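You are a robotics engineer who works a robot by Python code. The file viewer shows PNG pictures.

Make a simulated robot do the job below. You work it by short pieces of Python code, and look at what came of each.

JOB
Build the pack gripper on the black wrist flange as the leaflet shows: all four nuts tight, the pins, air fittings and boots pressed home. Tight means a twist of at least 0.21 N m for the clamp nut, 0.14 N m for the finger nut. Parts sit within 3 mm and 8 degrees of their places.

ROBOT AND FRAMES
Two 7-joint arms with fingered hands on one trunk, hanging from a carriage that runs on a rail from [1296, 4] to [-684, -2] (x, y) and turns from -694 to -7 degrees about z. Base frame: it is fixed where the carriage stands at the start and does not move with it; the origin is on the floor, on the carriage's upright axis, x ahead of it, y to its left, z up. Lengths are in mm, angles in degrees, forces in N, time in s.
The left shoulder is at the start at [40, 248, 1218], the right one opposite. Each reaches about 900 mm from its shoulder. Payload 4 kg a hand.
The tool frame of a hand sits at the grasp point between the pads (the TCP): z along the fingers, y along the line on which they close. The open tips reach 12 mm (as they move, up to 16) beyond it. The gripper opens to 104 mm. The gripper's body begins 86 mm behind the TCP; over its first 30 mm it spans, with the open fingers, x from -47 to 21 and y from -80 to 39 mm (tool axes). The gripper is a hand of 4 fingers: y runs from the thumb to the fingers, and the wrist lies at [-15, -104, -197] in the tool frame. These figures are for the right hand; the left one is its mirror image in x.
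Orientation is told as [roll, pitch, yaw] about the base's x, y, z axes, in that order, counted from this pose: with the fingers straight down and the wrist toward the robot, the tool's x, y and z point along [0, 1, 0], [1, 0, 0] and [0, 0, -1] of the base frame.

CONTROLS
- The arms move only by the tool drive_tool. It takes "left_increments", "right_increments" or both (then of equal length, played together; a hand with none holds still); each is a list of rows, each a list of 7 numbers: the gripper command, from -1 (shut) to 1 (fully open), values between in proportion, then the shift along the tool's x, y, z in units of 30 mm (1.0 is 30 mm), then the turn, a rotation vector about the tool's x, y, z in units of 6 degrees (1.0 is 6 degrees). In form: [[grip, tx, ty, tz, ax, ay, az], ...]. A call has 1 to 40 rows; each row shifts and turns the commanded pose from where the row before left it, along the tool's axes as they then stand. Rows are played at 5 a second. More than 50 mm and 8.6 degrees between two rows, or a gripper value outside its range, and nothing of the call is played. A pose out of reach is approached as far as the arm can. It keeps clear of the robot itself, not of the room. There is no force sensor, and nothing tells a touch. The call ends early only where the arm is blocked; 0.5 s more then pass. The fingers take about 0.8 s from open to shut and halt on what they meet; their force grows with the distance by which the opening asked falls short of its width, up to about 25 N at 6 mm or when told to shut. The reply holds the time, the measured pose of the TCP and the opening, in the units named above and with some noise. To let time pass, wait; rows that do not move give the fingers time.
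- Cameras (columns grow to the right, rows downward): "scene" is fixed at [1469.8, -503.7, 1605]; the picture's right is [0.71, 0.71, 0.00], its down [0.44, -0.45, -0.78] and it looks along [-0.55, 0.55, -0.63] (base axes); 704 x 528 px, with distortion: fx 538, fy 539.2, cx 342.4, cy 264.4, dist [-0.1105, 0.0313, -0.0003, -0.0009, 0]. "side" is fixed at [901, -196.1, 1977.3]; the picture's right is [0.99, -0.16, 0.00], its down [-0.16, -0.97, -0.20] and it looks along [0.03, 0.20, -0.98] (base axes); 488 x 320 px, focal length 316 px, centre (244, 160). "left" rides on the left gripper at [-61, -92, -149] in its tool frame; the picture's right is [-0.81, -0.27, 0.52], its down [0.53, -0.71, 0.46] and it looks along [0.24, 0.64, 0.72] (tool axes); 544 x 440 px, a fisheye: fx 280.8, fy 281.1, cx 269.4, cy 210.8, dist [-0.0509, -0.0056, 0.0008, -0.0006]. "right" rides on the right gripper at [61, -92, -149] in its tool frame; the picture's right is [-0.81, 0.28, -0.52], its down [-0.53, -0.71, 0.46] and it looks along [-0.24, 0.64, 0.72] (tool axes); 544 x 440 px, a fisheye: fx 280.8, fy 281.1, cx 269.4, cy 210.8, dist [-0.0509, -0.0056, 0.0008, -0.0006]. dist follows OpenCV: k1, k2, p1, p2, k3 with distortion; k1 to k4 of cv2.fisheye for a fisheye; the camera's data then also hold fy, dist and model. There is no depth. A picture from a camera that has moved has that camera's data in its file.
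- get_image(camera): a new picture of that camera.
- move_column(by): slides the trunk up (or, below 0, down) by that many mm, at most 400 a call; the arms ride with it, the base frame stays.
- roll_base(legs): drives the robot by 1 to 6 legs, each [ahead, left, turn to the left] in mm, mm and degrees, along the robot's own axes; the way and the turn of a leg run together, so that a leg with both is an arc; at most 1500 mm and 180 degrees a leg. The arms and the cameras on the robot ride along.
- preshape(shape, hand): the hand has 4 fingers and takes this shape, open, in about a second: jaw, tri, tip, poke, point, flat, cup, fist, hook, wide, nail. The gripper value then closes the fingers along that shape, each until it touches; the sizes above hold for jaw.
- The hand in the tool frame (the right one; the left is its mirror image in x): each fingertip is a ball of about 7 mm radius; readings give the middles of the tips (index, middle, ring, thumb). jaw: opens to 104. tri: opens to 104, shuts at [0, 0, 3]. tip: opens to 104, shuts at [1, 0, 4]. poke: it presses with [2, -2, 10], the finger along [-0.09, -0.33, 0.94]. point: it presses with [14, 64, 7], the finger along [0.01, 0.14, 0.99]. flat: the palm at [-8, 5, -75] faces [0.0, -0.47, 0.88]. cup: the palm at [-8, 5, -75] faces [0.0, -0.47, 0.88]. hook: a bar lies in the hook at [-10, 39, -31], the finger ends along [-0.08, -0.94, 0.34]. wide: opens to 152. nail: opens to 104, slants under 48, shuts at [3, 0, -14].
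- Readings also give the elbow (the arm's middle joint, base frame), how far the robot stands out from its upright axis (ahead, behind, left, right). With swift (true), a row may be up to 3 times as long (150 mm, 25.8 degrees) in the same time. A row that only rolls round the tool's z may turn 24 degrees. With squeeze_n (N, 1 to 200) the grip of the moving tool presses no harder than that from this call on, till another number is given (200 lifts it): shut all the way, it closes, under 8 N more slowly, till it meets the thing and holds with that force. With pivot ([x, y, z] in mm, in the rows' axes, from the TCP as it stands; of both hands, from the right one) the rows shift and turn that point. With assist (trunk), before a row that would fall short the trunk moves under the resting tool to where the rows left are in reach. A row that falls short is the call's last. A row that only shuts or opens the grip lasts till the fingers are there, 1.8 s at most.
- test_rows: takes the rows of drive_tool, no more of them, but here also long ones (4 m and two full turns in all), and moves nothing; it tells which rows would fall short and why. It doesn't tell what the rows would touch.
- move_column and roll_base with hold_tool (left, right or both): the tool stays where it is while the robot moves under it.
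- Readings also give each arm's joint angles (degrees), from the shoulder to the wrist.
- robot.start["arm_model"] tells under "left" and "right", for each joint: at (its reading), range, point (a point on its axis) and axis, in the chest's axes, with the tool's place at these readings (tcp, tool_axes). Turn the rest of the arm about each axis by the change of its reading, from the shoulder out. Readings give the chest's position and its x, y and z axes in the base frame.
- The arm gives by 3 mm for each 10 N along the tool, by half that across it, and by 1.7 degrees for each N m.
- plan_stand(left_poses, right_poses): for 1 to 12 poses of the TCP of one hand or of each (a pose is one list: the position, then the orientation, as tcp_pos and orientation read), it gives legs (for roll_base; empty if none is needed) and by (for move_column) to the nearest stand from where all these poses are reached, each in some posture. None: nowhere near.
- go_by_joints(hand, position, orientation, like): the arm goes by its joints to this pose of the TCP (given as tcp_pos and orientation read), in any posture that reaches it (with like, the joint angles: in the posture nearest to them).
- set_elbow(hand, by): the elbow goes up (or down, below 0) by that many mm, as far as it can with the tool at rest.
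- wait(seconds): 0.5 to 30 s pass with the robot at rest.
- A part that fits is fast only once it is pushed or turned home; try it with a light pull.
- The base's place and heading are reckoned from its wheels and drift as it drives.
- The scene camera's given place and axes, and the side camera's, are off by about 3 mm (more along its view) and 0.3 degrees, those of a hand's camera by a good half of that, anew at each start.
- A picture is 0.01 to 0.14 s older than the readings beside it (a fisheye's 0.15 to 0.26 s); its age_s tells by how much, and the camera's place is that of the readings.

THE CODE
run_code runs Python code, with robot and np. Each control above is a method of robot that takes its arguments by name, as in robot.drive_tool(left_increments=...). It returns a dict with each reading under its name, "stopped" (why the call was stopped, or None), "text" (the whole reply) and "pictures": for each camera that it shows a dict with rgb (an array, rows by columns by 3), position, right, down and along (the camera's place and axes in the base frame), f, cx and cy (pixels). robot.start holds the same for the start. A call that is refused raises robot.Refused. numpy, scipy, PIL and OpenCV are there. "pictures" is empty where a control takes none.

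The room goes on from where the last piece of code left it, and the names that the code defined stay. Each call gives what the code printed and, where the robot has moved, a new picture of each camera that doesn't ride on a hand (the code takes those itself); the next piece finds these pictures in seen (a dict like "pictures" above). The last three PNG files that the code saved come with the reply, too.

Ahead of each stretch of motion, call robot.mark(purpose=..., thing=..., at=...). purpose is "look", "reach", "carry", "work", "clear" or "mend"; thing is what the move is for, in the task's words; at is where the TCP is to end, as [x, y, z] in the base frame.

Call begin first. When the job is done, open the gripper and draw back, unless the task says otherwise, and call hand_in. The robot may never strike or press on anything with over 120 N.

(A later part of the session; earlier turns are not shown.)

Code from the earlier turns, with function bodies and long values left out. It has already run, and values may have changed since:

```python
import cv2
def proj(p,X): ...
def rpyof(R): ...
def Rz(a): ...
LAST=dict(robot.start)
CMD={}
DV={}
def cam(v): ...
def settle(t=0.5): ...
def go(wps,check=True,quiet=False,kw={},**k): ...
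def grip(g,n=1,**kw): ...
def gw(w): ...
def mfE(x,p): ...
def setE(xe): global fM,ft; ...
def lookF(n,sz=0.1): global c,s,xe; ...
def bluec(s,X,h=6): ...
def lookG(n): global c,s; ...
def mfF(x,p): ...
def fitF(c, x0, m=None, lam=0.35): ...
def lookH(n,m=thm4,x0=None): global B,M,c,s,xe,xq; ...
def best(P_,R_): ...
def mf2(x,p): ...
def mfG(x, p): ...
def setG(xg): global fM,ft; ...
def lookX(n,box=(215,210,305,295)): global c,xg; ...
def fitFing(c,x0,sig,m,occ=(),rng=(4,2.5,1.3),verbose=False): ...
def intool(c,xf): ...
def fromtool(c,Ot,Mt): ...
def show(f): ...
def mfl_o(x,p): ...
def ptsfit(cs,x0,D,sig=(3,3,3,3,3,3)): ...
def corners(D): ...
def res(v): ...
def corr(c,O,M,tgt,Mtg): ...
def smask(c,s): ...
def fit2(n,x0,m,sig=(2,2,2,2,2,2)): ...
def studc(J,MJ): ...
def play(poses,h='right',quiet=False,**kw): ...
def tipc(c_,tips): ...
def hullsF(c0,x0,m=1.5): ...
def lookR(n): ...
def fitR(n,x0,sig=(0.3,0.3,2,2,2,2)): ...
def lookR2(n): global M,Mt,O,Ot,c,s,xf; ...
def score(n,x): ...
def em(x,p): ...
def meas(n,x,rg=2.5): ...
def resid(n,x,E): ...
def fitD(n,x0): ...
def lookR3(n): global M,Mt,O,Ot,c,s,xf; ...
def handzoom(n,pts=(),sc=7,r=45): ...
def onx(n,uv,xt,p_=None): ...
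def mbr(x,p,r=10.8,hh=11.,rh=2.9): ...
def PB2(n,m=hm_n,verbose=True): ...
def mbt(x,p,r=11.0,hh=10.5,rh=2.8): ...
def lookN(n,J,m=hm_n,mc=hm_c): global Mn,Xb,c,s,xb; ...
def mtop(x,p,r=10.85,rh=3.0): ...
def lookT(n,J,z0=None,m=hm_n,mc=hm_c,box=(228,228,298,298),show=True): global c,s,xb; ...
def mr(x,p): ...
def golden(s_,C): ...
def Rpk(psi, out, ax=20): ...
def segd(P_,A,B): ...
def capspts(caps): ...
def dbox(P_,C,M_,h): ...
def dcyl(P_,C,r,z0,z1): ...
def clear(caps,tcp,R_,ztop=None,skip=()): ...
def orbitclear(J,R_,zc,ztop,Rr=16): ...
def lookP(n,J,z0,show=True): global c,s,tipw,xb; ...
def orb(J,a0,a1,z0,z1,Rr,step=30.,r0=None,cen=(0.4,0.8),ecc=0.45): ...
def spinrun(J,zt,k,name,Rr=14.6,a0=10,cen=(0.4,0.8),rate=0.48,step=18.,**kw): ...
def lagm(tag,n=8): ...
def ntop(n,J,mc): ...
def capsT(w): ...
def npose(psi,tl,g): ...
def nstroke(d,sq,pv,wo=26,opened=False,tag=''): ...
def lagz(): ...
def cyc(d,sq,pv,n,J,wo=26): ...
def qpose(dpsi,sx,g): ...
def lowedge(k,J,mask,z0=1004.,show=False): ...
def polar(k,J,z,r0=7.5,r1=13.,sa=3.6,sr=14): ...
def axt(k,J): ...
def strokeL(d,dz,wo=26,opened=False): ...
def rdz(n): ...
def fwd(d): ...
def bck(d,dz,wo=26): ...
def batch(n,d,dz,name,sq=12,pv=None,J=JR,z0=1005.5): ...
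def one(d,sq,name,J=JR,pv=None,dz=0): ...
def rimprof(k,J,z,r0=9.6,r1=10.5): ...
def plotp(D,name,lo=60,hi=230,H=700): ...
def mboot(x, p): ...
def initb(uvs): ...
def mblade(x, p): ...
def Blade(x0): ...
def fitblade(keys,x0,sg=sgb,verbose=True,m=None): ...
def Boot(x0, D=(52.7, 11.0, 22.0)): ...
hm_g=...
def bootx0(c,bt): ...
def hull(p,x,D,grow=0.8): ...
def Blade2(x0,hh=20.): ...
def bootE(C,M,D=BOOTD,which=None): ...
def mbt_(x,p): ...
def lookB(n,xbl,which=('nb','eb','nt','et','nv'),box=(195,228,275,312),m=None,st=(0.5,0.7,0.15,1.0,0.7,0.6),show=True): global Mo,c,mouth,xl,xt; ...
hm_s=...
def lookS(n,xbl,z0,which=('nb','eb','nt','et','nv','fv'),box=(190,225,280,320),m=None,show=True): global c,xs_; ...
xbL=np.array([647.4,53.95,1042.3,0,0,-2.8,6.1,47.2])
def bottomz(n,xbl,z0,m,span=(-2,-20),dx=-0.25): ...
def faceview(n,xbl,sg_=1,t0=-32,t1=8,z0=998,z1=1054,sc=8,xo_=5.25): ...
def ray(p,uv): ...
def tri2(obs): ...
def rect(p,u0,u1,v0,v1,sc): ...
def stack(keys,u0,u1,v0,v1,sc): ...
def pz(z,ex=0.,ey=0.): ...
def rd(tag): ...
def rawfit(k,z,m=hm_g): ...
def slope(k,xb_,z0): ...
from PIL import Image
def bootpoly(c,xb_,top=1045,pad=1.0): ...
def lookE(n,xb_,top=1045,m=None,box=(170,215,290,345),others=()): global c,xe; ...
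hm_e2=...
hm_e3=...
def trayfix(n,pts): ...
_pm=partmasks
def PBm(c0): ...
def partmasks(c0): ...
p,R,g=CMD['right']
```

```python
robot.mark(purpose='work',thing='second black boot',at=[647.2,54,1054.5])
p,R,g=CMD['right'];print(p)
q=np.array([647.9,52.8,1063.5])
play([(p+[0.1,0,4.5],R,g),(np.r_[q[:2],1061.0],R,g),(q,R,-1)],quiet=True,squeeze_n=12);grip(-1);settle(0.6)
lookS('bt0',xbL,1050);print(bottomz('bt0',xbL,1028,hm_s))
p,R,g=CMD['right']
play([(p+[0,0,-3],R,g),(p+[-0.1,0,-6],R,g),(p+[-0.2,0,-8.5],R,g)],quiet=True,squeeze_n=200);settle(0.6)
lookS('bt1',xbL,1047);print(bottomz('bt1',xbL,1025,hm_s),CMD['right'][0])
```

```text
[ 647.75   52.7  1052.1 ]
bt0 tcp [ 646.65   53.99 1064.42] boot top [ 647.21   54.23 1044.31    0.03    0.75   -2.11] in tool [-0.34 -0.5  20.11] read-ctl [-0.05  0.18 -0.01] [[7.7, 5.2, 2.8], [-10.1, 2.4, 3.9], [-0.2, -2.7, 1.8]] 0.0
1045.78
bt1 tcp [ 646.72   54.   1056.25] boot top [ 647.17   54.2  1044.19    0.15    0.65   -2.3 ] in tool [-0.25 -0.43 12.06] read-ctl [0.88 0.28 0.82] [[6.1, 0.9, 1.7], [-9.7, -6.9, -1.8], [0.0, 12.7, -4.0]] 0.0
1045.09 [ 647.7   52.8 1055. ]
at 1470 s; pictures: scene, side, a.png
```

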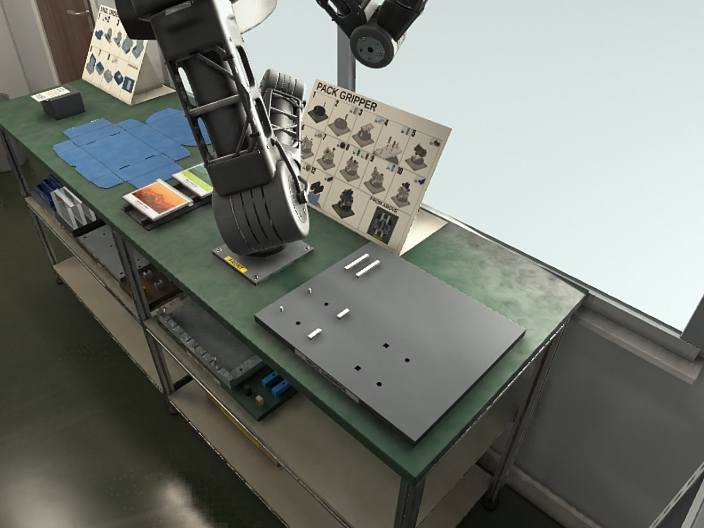

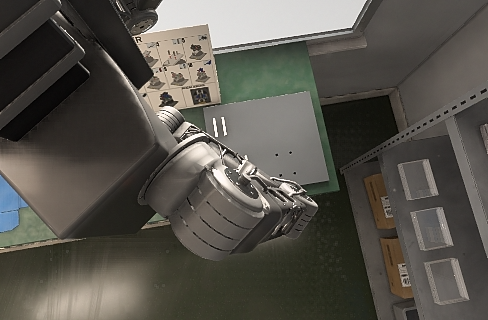

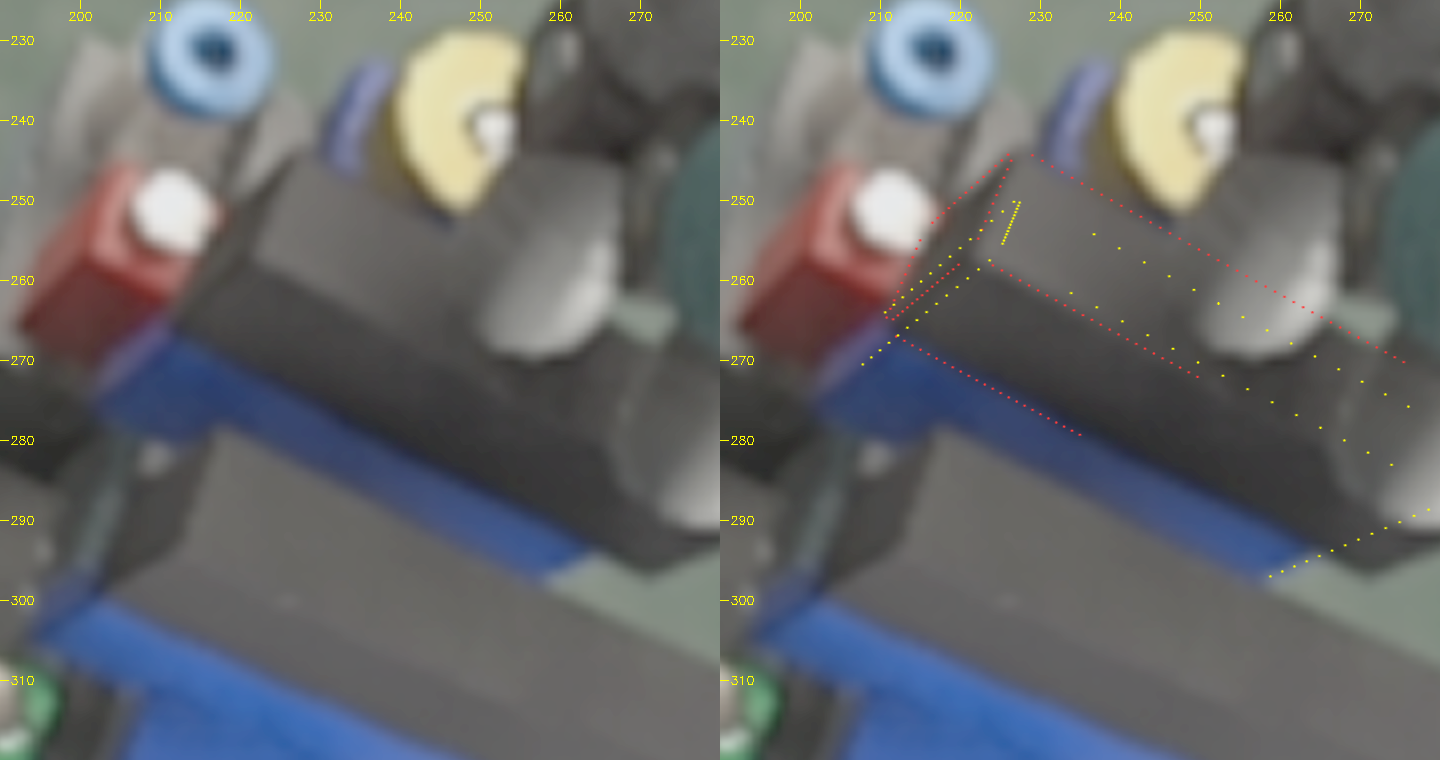

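```python
p,R,g=CMD['right']
play([(p+[0,0,2.5],R,gw(10)),(p+[0,0,4],R,gw(12))],quiet=True,squeeze_n=12);settle(0.5);print(np.array(LAST['right_fingertips'])[[0,1,3]].tolist())
grip(-1,1,squeeze_n=12);settle(0.5)
lookS('bt2',xbL,1044.5);print(bottomz('bt2',xbL,1023,hm_s),CMD['right'][0])
```

```text
[[8.0, 3.5, 0.5], [-10.2, -4.0, -3.3], [0.0, 10.6, -5.6]]
bt2 tcp [ 646.79   53.94 1059.8 ] boot top [ 647.18   54.33 1043.67    0.45    0.73   -2.55] in tool [-0.46 -0.36 16.13] read-ctl [ 0.15 -0.31  0.29] [[9.4, 2.5, 2.8], [-9.9, -7.2, -0.8], [0.8, 9.8, -3.0]] 0.0
1044.43 [ 647.7   52.8 1059. ]
at 1473 s; pictures: scene, side, a.png
```

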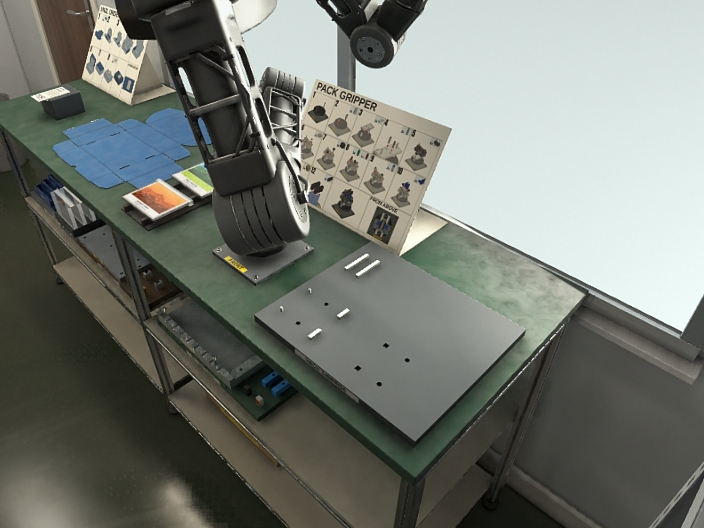

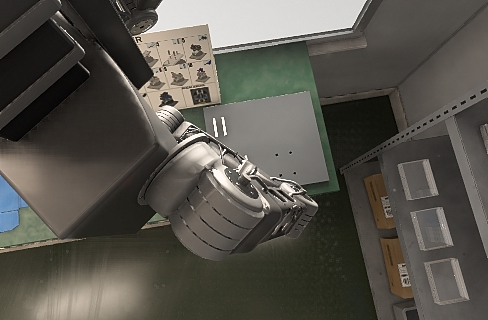

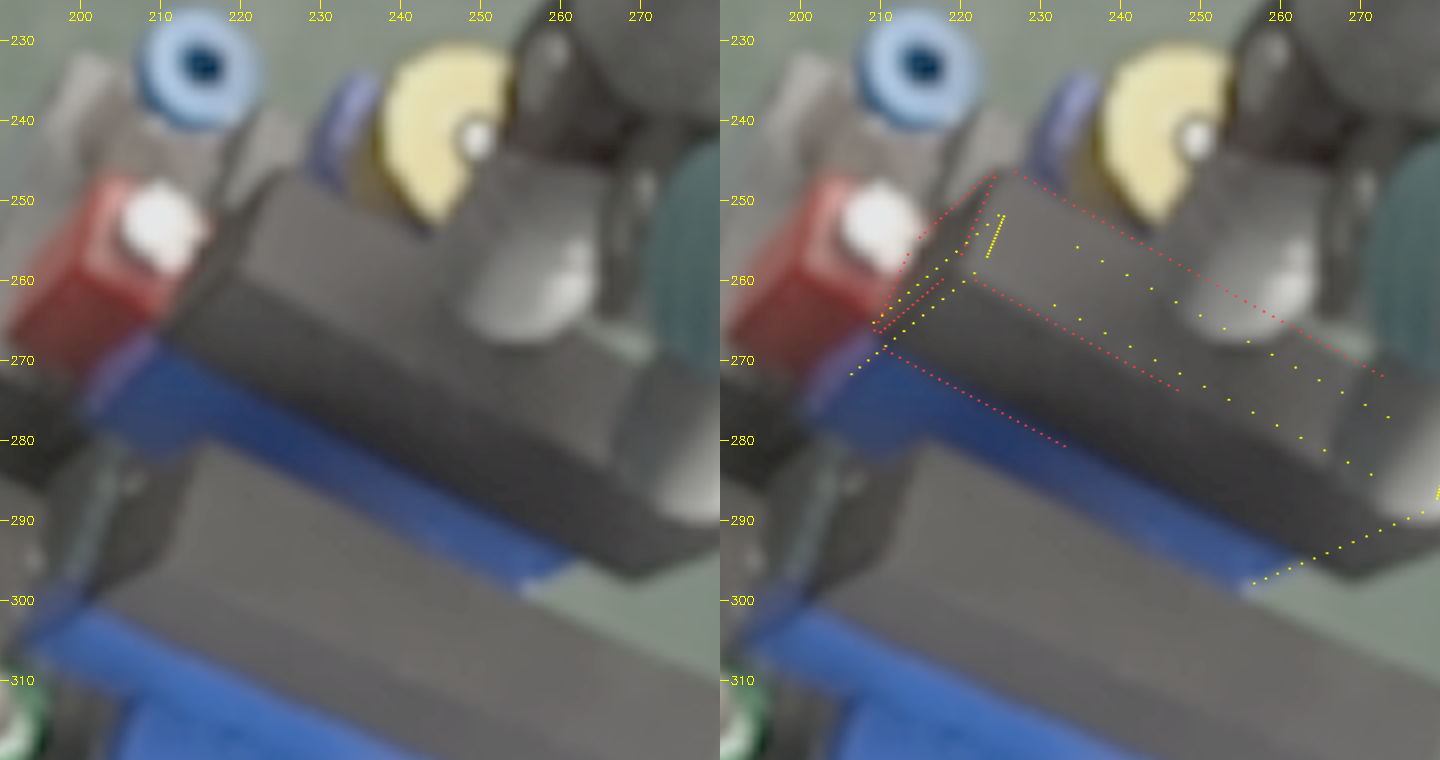

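```python
robot.mark(purpose='mend',thing='thumb caught between the fingers',at=[647,54,1067])
p,R,g=CMD['right']
play([(p+[0,0,4],R,gw(8)),(p+[0,0,7],R,gw(25)),(p+[0,0,7],R,gw(45))],quiet=True,squeeze_n=200);settle(0.5);print(np.array(LAST['right_fingertips'])[[0,1,3]].tolist(),LAST['right_grip_width'])
```

```text
[[8.0, 29.1, 4.3], [-9.1, 29.8, 3.8], [0.5, -29.6, 2.9]] 44.8
at 1475 s; pictures: scene, side
```

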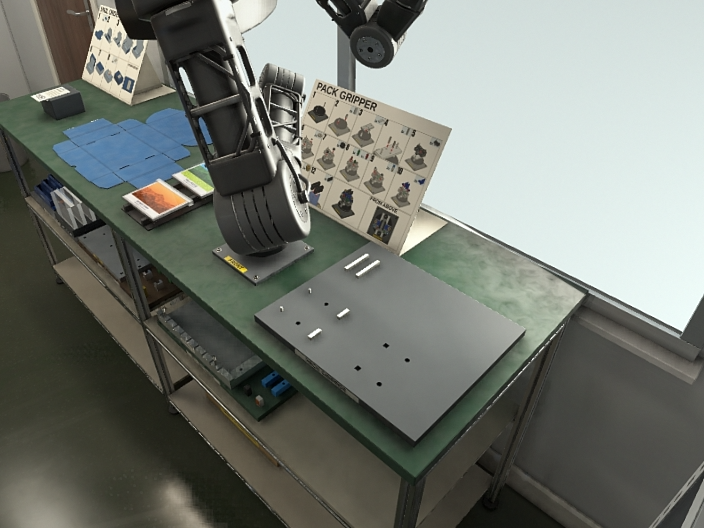

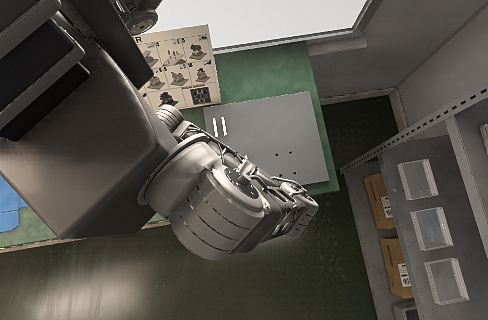

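```python
robot.mark(purpose='work',thing='second black boot',at=[647.2,54,1054.5])
p,R,g=CMD['right']
play([(p+[0.2,0,-2],R,gw(20)),(p+[0.4,0,-4.5],R,gw(4)),(p+[0.5,0,-7],R,-1)],quiet=True,squeeze_n=12);grip(-1);settle(0.5)
lookS('bt3',xbL,1044.5);print(bottomz('bt3',xbL,1023,hm_s),CMD['right'][0])
tp=np.array(LAST['right_fingertips'])
if tp[3,1]<1.5:
    p,R,g=CMD['right']
    play([(p+[-0.2,0,-3],R,g),(p+[-0.6,0,-6],R,g),(p+[-1.2,0,-9.3],R,g)],quiet=True);settle(0.6)
    lookS('bt4',xbL,1044.5);print(bottomz('bt4',xbL,1023,hm_s),CMD['right'][0])
```

```text
bt3 tcp [ 647.69   54.26 1060.06] boot top [ 647.15   54.28 1043.61    0.43    0.72   -2.8 ] in tool [-0.02  0.54 16.46] read-ctl [1.49 0.1  0.17] [[8.1, 3.3, 3.4], [-10.6, 1.3, 2.7], [-0.1, -4.5, 1.7]] 0.0
1044.63 [ 648.2   52.8 1059. ]
bt4 tcp [ 645.58   54.34 1054.57] boot top [ 647.1    53.96 1044.91    0.32   -0.14   -2.29] in tool [ 0.24 -1.56  9.66] read-ctl [-0.64  0.76  4.44] [[7.7, 2.3, 3.1], [-10.6, 1.3, 2.7], [-0.1, -4.5, 1.7]] 0.0
1044.79 [ 647.    52.8 1049.7]
at 1479 s; pictures: scene, side, a.png
```

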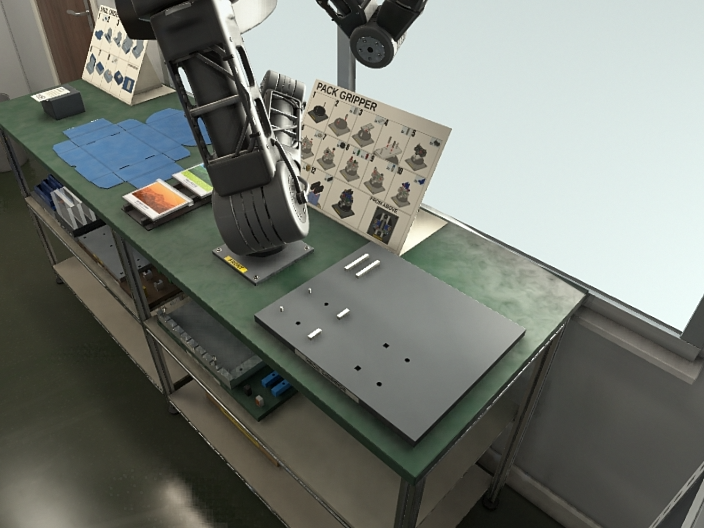

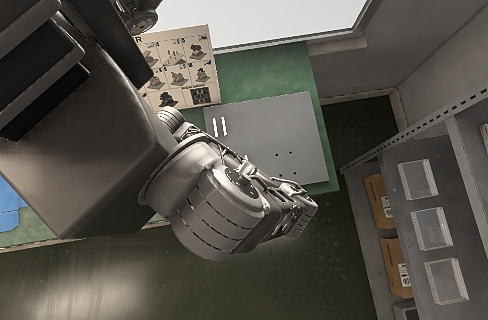

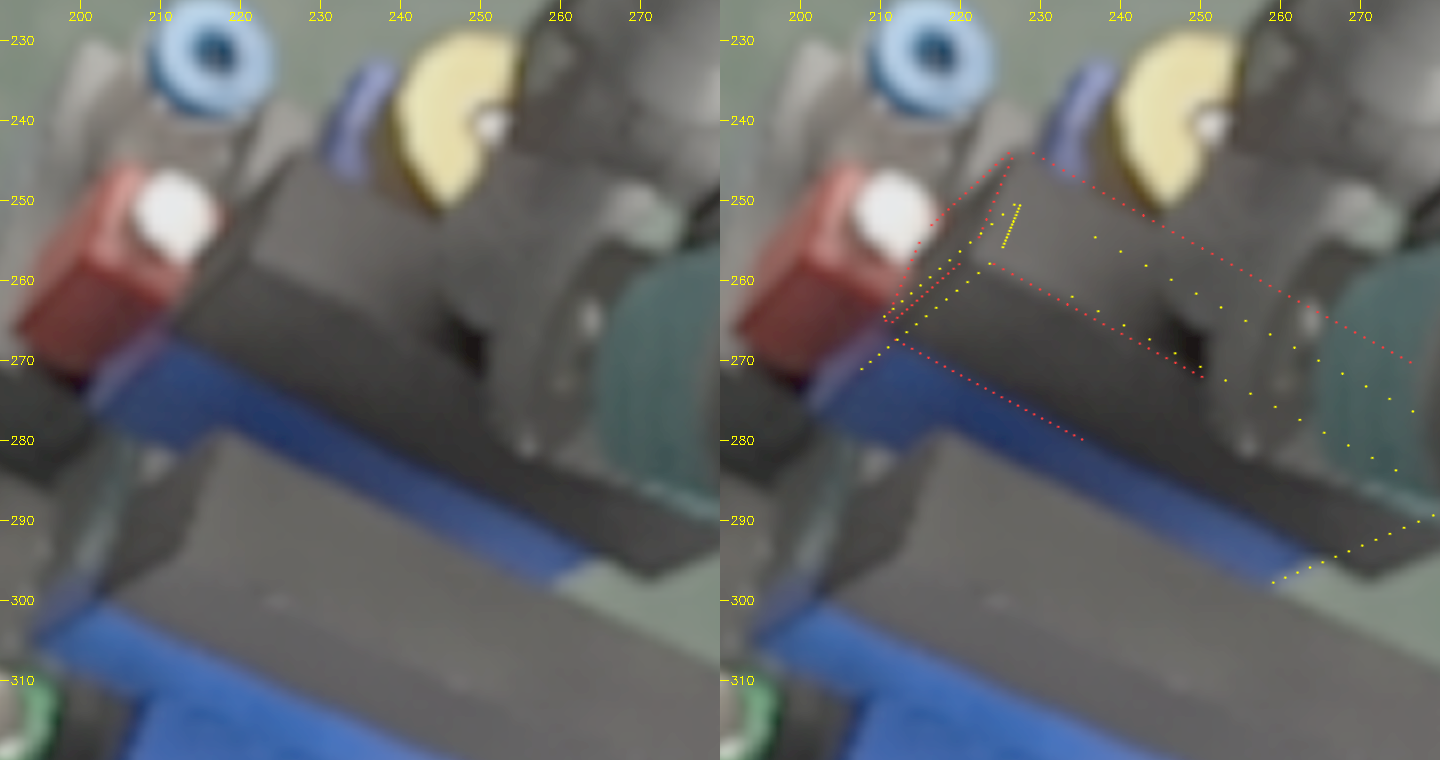

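```python
p,R,g=CMD['right']
play([(p+[-0.3,-0.1,-2.2],R,g),(p+[-0.6,-0.2,-4.5],R,g)],quiet=True);settle(0.7)
lookS('bt5',xbL,1044.5);print(bottomz('bt5',xbL,1023,hm_s),CMD['right'][0])
```

```text
bt5 tcp [ 643.92   54.04 1054.17] boot top [ 647.22   54.38 1043.46    0.48    0.23   -3.1 ] in tool [-0.59 -3.35 10.68] read-ctl [-0.93 -0.34  7.84] [[7.2, 0.1, 3.2], [-9.3, 1.3, 1.3], [-1.0, -6.3, 3.5]] 0.0
1044.09 [ 646.4   52.6 1045.2]
at 1480 s; pictures: scene, side, a.png
```

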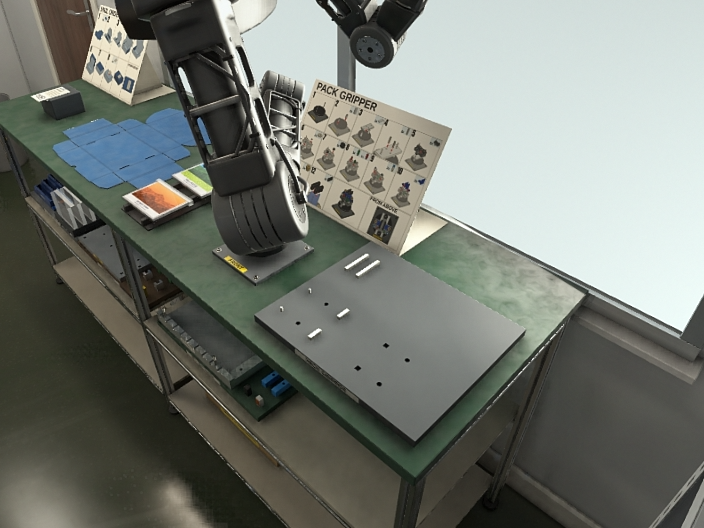

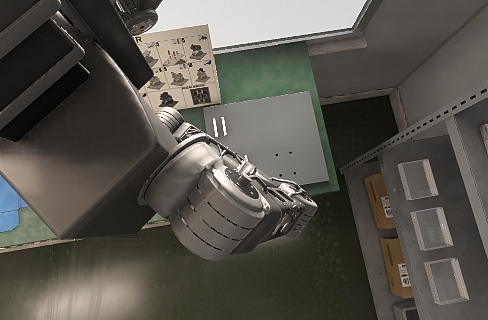

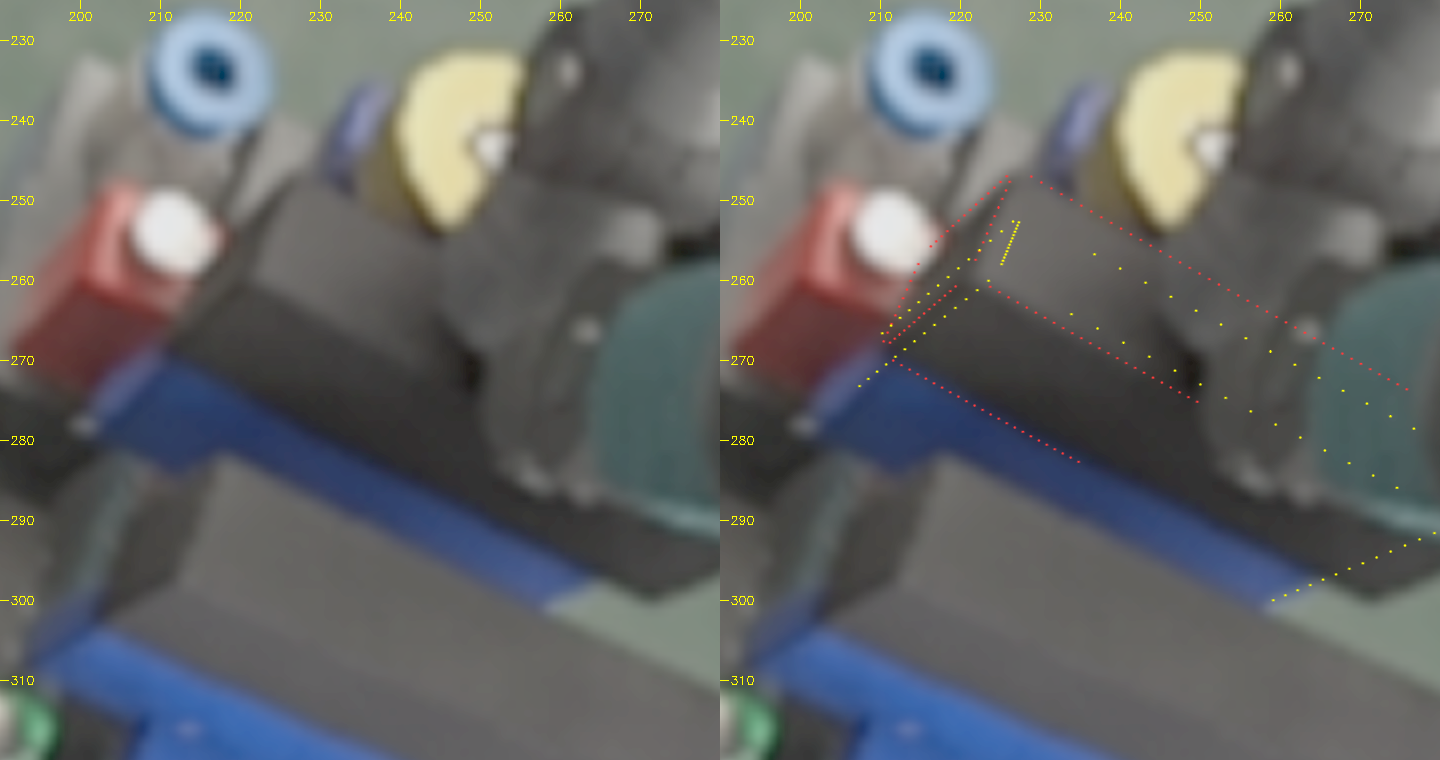

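```python
p,R,g=CMD['right']
play([(p+[0.7,0.1,4.5],R,g),(p+[1.4,0.2,9],R,g),(p+[1.6,0.2,14],R,g)],quiet=True)
robot.mark(purpose='reach',thing='second black boot (pull check)',at=[647.8,54.1,1043])
p,R,g=CMD['right'];a0=rpyof(R)[2];da=87.8-a0;q=np.array([646.9,51.3])
wps=[(np.r_[p[:2]+(q-p[:2])*f,z],Rz(da*f)@R,gw(w_)) for (f,z,w_) in [(0.08,1064,2),(0.2,1067,15),(0.7,1067,67),(1.0,1060,67)]]
go(wps,v=20,w=8.2);settle(0.7)
partmasks=_pm
oR=[np.r_[673.4,56.5,0,0,0,-1.5]]
lookE.dv=DV['bq8'].copy()
lookE('bt6',np.r_[647.8,54.1,0,0,0,-2.3],others=oR)
```

```text
t 1484.0 tcp [ 647.21   53.78 1061.87] rpy [ 0.05  0.3  87.42] err [0.31 2.48 1.87] [-0.3   0.06 -0.38] w 68.5 q [-25.9, 28.7, -83.5, 124.6, -44.0, -62.6, 37.2] Lelb [714.7, 366.6, 1287.6] chest z 1540.5
  tips [[9.5, 39.7, 4.1], [-7.5, 41.0, 3.7], [-25.3, -6.9, -55.0], [0.9, -41.4, 2.9]]
bt6 tcp [ 647.72   54.12 1061.73] cmd [ 646.9   51.3 1060. ] boot [648.43  54.84] top 1044.30 [-0.26 -0.13 87.75] in tool [-0.69  0.89 28.43] read-ctl [-1.41  0.03 -0.29] [[9.5, 39.7, 4.1], [-7.5, 41.0, 3.7], [0.9, -41.4, 2.9]] 68.5
at 1485 s; pictures: scene, side, a.png
```

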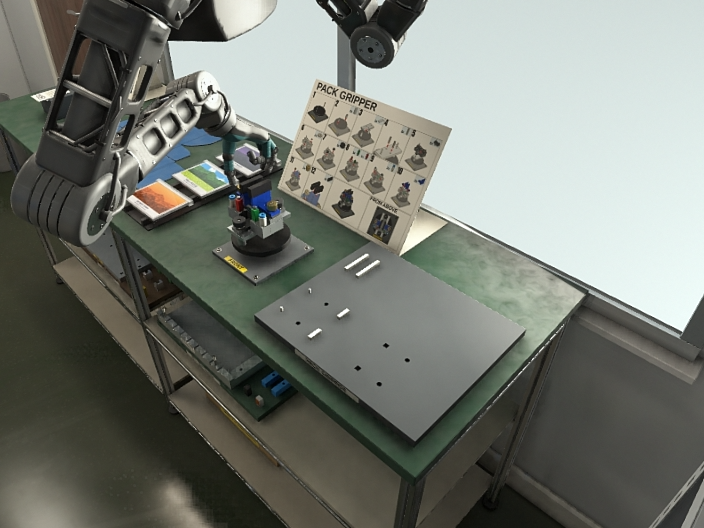

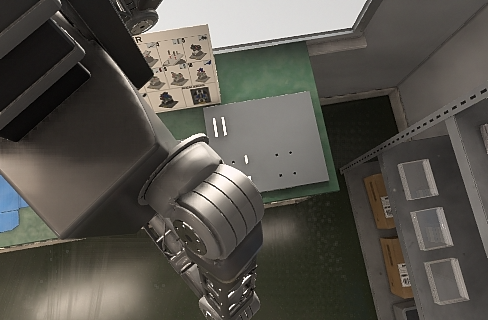

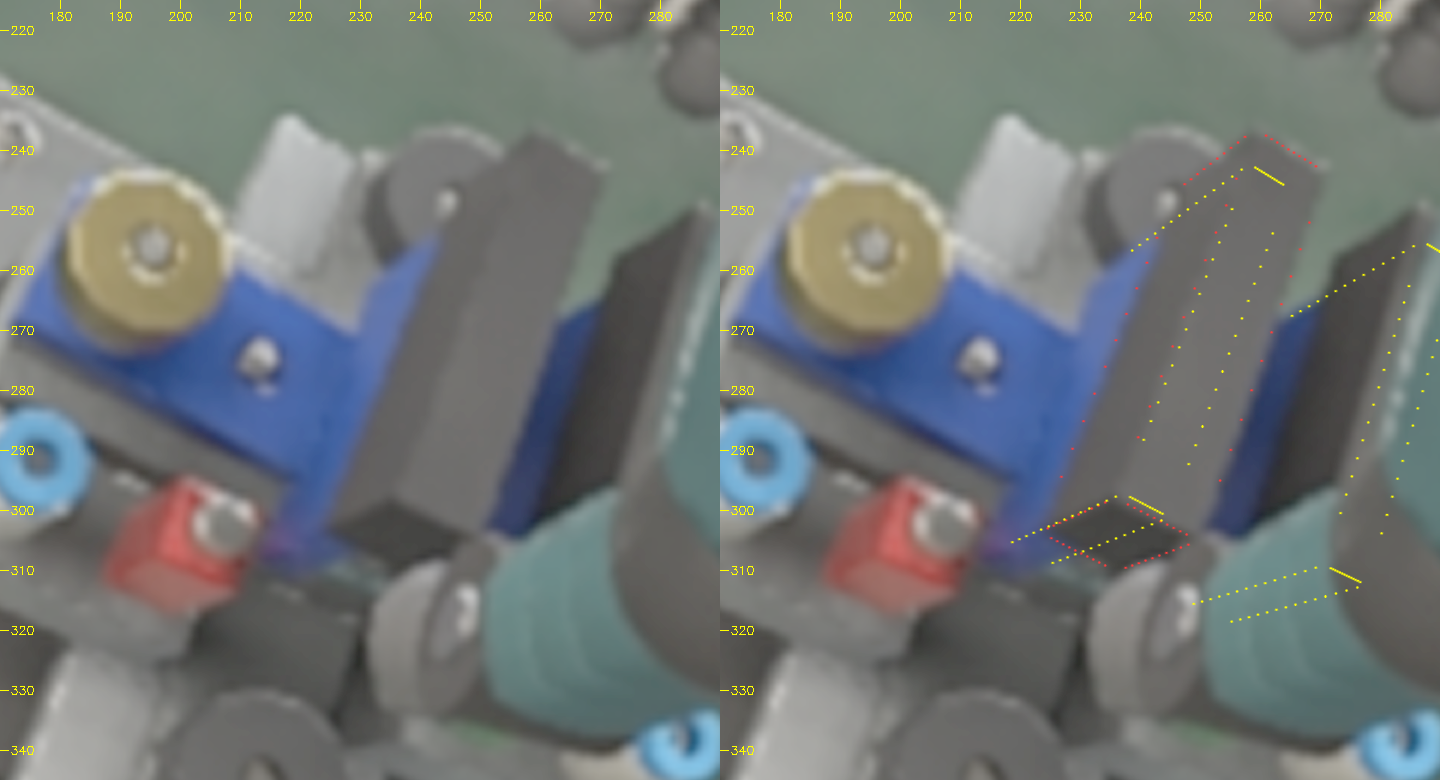

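```python
p,R,g=CMD['right'];d=R@np.array([-0.5,1.0,0])
play([(p+d*0.6+[0,0,-3],R,gw(66)),(p+d+[0,0,-9],R,gw(63)),(p+d+[0,0,-16],R,gw(61)),(p+d+[0,0,-21],R,gw(60))],quiet=True);settle(0.5)
xL_=np.r_[648.1,54.4,0,0,0,-2.3]
lookE('bt7',xL_,m=hm_e2,others=oR)
robot.mark(purpose='work',thing='second black boot (light pull)',at=[648,54.5,1045])
grip(gw(47),1,squeeze_n=2);settle(0.6)
lookE('bt8',xL_,m=hm_e3,others=oR)
```

```text
bt7 tcp [ 647.98   55.97 1040.53] cmd [ 647.44   52.28 1039.  ] boot [648.32  54.37] top 1045.58 [ 0.12 -0.1  87.76] in tool [-0.42 -1.57  5.95] read-ctl [-1.9   1.37  0.57] [[9.7, 36.9, 4.4], [-8.2, 37.0, 4.4], [0.1, -38.2, 2.8]] 61.0
bt8 tcp [ 647.93   56.28 1040.68] cmd [ 647.44   52.28 1039.  ] boot [648.22  54.41] top 1045.82 [-0.02 -0.19 87.76] in tool [-0.38 -1.83  5.87] read-ctl [-1.76  1.76  0.43] [[9.4, 32.2, 4.0], [-9.0, 32.4, 3.9], [0.2, -34.2, 4.3]] 51.7
at 1488 s; pictures: scene, side, a.png
```

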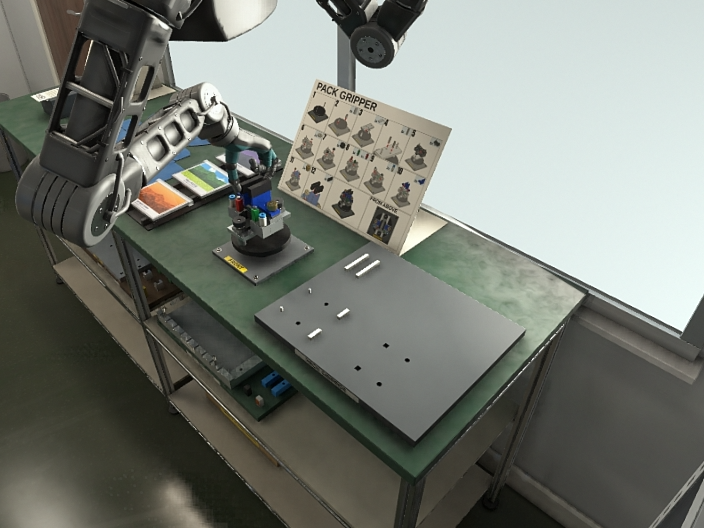

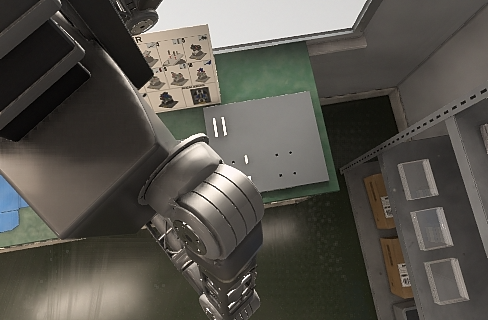

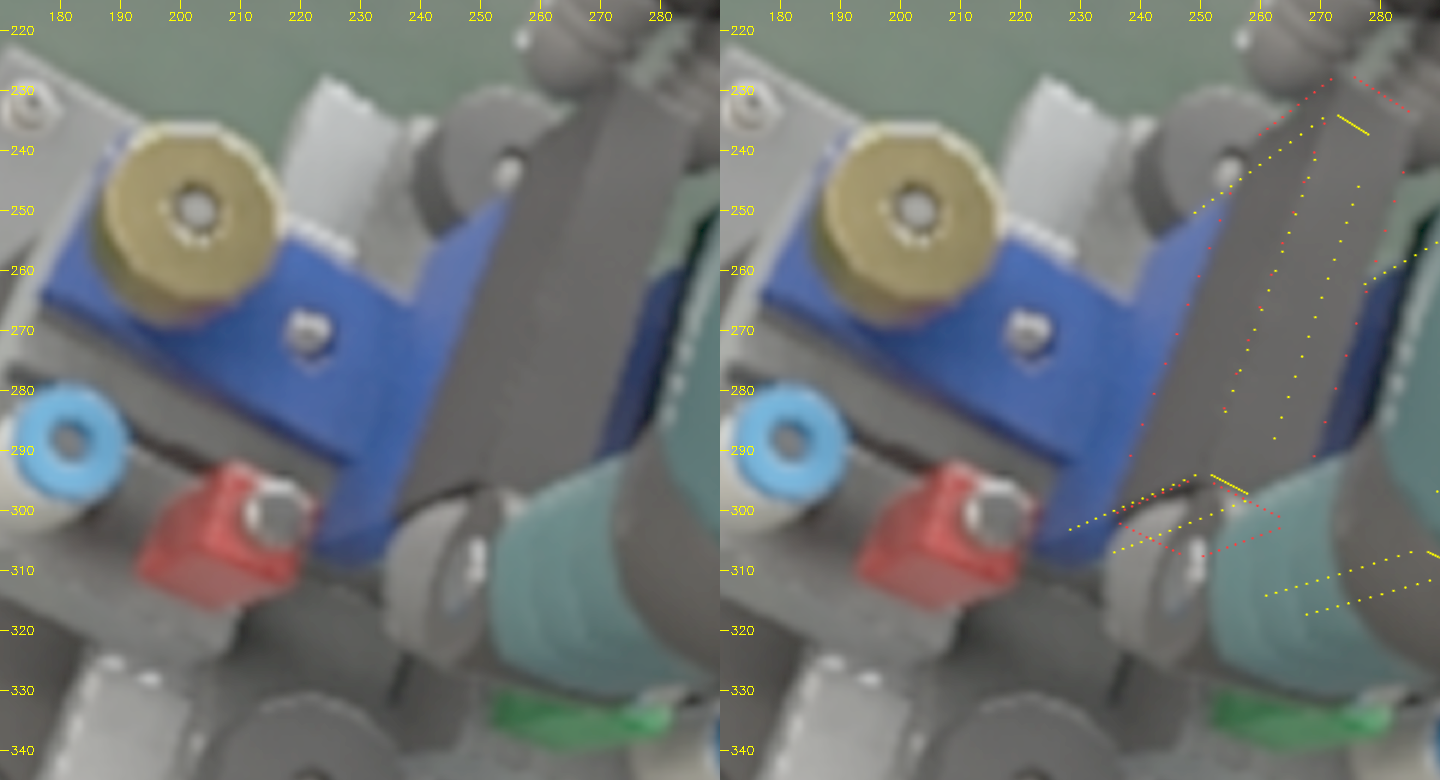

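```python
grip(gw(44),1,squeeze_n=3);settle(0.5)
lookE('bt9',xL_,top=1045.5,m=hm_e3,others=oR)
p,R,g=CMD['right']
play([(p+[0,0,2],R,g),(p+[0,0,4],R,g)],quiet=True);settle(0.6)
lookE('bu0',xL_,top=1047,m=hm_e3,others=oR)
```

```text
bt9 tcp [ 648.06   56.54 1040.46] cmd [ 647.44   52.28 1039.  ] boot [648.27  54.38] top 1045.72 [-0.09 -0.1  87.81] in tool [-0.31 -2.13  5.75] read-ctl [-1.26  1.91  0.47] [[8.0, 30.8, 3.9], [-9.4, 30.9, 4.0], [0.5, -33.8, 3.1]] 48.7
bu0 tcp [ 648.09   55.46 1045.09] cmd [ 647.44   52.28 1043.  ] boot [647.96  54.57] top 1048.03 [-0.08 -0.26 87.44] in tool [ 0.09 -0.87  8.07] read-ctl [0.78 0.32 0.17] [[8.2, 27.8, 2.4], [-9.4, 30.9, 4.0], [-0.2, -33.3, 3.0]] 47.4
at 1491 s; pictures: scene, side, a.png
```

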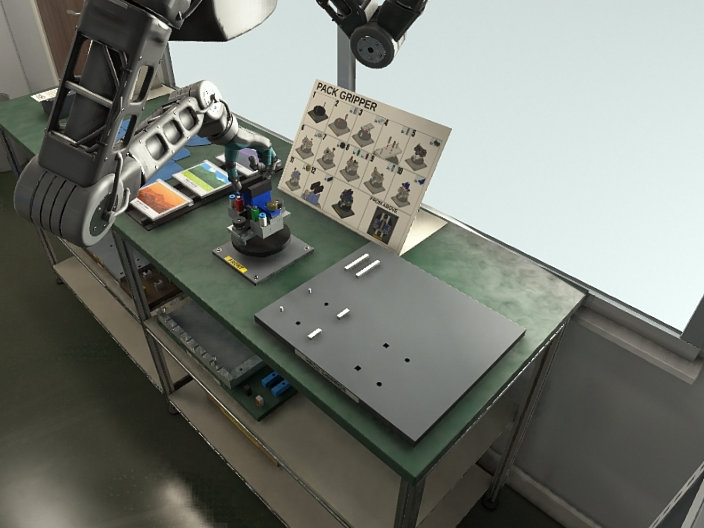

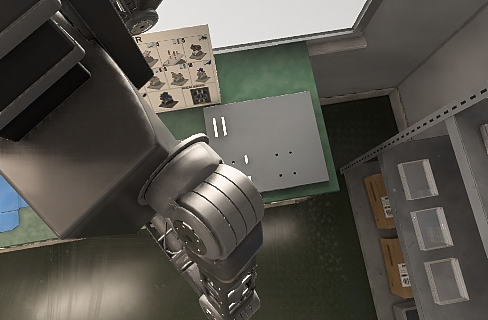

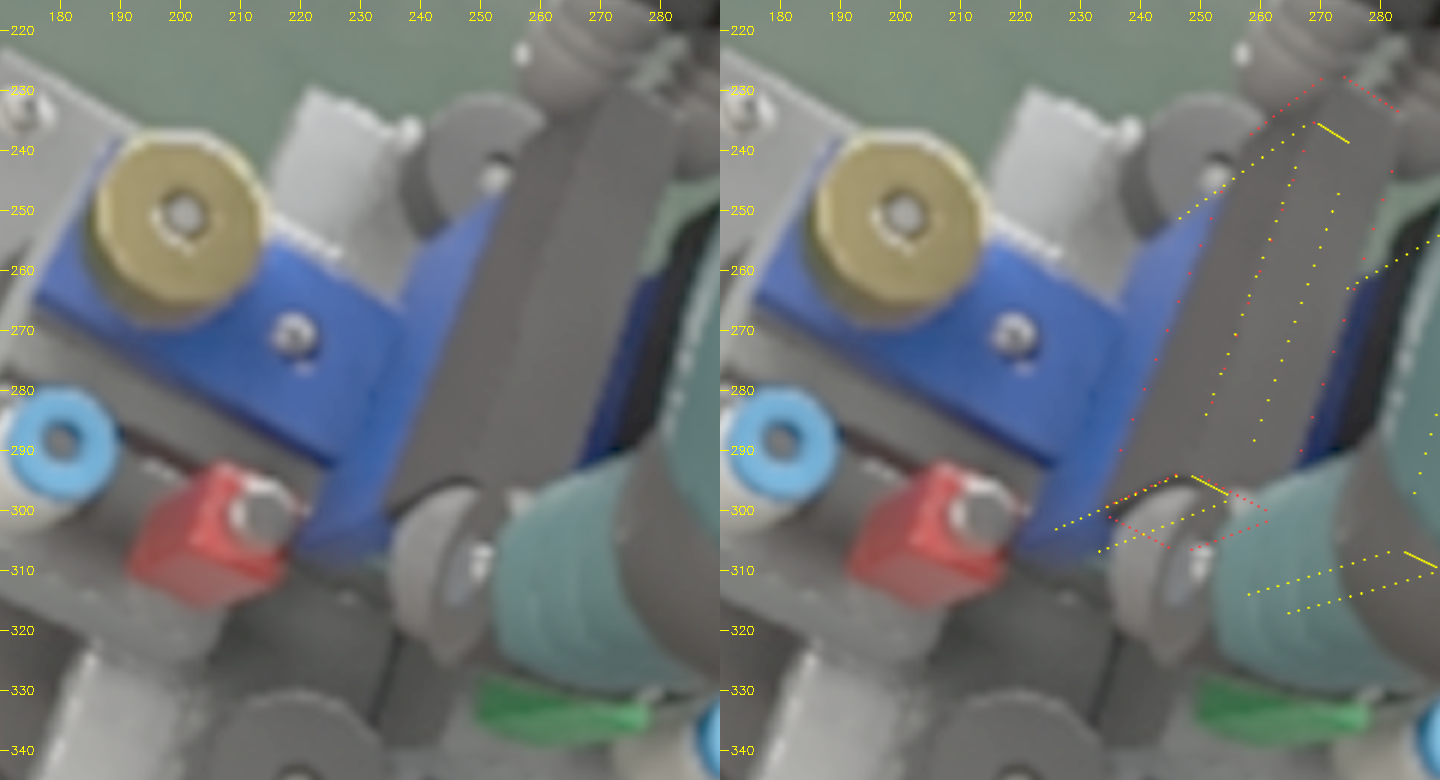

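```python
def sideview(n,xb_,t0=-36,t1=36,z0=1008,z1=1060,sc=9,xo_=-5.5):
    cc=cam(n);M=Rz(xb_[5]);T,Z=np.meshgrid(np.arange(t0,t1,1/sc),np.arange(z1,z0,-1/sc))
    X=np.r_[xb_[:2],0]+np.stack([np.full(T.shape,xo_),-T,0*T],-1)@M.T+Z[...,None]*np.array([0,0,1.])
    u=proj(cc,X.reshape(-1,3)).astype(np.float32).reshape(*T.shape,2)
    im=cv2.remap(cc['rgb'],np.ascontiguousarray(u[...,0]),np.ascontiguousarray(u[...,1]),cv2.INTER_CUBIC);im=np.ascontiguousarray((255*np.clip(im/255.*2.0,0,1)**0.7).astype(np.uint8))
    for z in (1023,1045): cv2.line(im,(0,int((z1-z)*sc)),(im.shape[1],int((z1-z)*sc)),(255,255,0),1)
    for t in (-26.35,26.35): cv2.line(im,(int((t-t0)*sc),0),(int((t-t0)*sc),im.shape[0]),(255,255,0),1)
    cv2.putText(im,n,(2,14),0,0.5,(255,255,0),1);return im
xLb=np.r_[648.25,54.45,0,0,0,-2.25];xRb=np.r_[673.55,56.55,0,0,0,-1.5]
Image.fromarray(np.concatenate([np.concatenate([sideview(n,xLb) for n in ('bt9','bu0')],1),np.concatenate([sideview(n,xRb) for n in ('br0','br3')],1)],0)).save('a.png')
def botE(n,xb_,z0=1023):
    cc=cam(n);M=Rz(xb_[5]);out=[]
    for sp in ((-22,-12),(-12,-2),(-2,8),(8,15)):
        z=z0
        for it in range(4):
            P_=np.array([np.r_[xb_[:2],z]+M@[-5.5,t,0] for t in np.linspace(sp[0],sp[1],20)]);U=proj(cc,P_);dn=proj(cc,P_-[0,0,1])-U
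            ts=np.linspace(-5,5,101);im=cc['rgb'].astype(np.float32);f=im[...,2]-im[...,0];pts=U[:,None]+ts[None,:,None]*dn[:,None]
            pm=cv2.remap(f,pts[...,0].astype(np.float32),pts[...,1].astype(np.float32),cv2.INTER_LINEAR).mean(0)
            z-=np.interp((pm[:8].mean()+pm[-8:].mean())/2,np.maximum.accumulate(pm),ts)
        out.append(z+22)
    return np.round(out,1)
for n in ('bt6','bt7','bt8','bt9','bu0'): print(n,botE(n,xLb))
for n in ('bq8','bq9','br0','br1','br2','br3'): print(n,botE(n,xRb))
```

```text
bt6 [1045.3 1045.3 1045.1 1045.3]
bt7 [1045.7 1045.8 1045.9 1045.8]
bt8 [1045.9 1045.8 1045.9 1046.1]
bt9 [1045.7 1045.8 1045.8 1045.8]
bu0 [1046.8 1047.1 1047.5 1047.7]
bq8 [1047.  1047.2 1047.3 1047.3]
bq9 [1046.6 1046.8 1046.8 1046.5]
br0 [1046.4 1046.4 1046.6 1046.2]
br1 [1046.2 1046.4 1046.2 1046.1]
br2 [1046.  1045.8 1046.2 1045.6]
br3 [1045.5 1045.6 1045.5 1045.3]
at 1491 s; pictures: a.png
```

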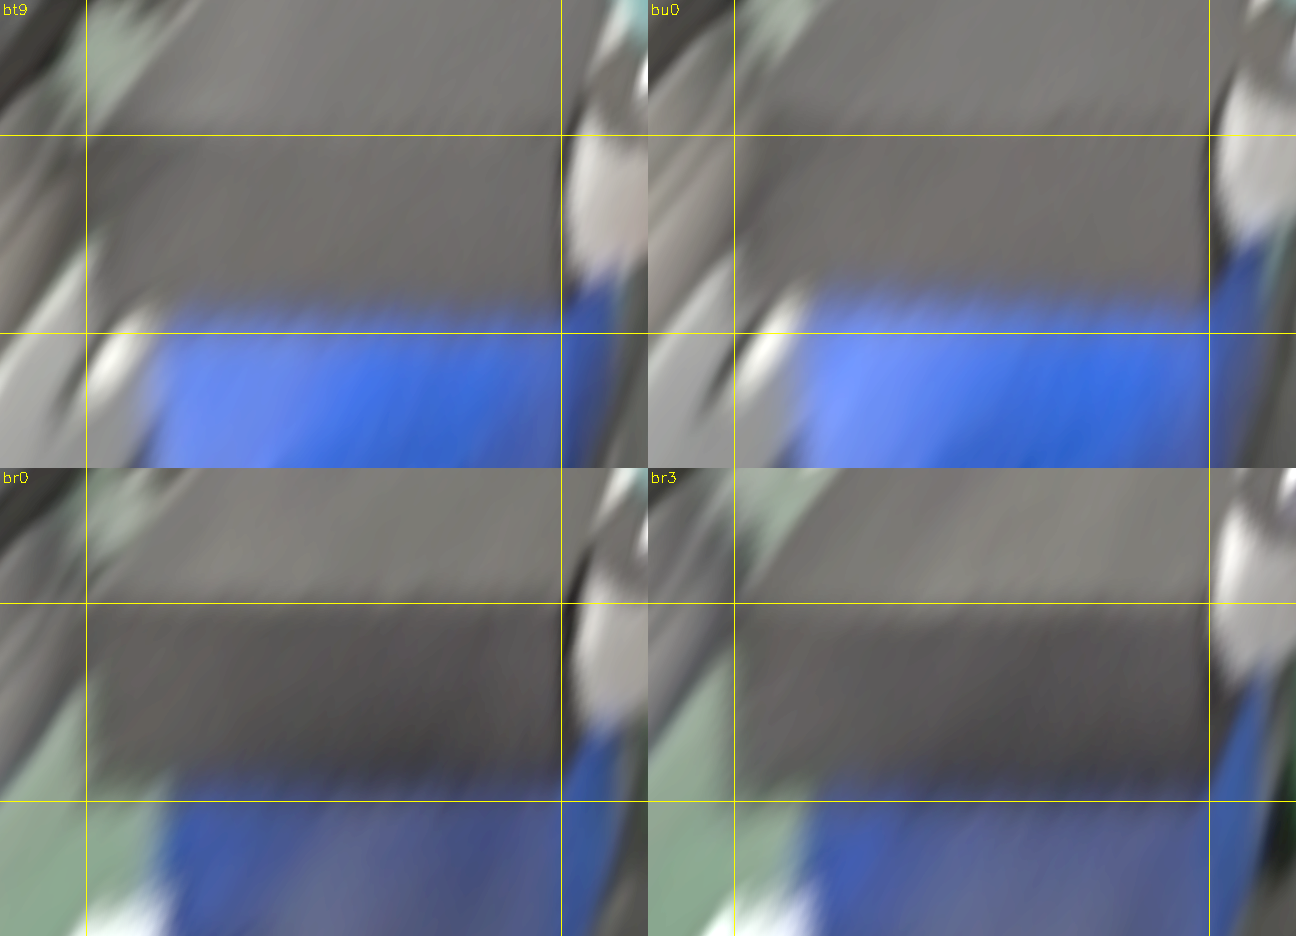

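```python
p,R,g=CMD['right']
play([(p+[0,0,3],R,g)],quiet=True);settle(0.6)
lookE('bu1',xL_,top=1049,m=hm_e3,others=oR);print(botE('bu1',xLb,1026))
Image.fromarray(np.concatenate([sideview(n,xLb) for n in ('bu0','bu1')],1)).save('b.png')
```

```text
bu1 tcp [ 648.31   55.56 1047.42] cmd [ 647.44   52.28 1046.  ] boot [648.07  54.48] top 1050.37 [ 0.15  0.18 87.56] in tool [ 0.19 -1.06  8.05] read-ctl [0.6  0.42 0.13] [[8.2, 27.8, 2.4], [-9.4, 30.9, 4.0], [-0.2, -33.3, 3.0]] 47.4
[1049.2 1049.4 1049.7 1050.3]
at 1492 s; pictures: scene, side, a.png, b.png
```

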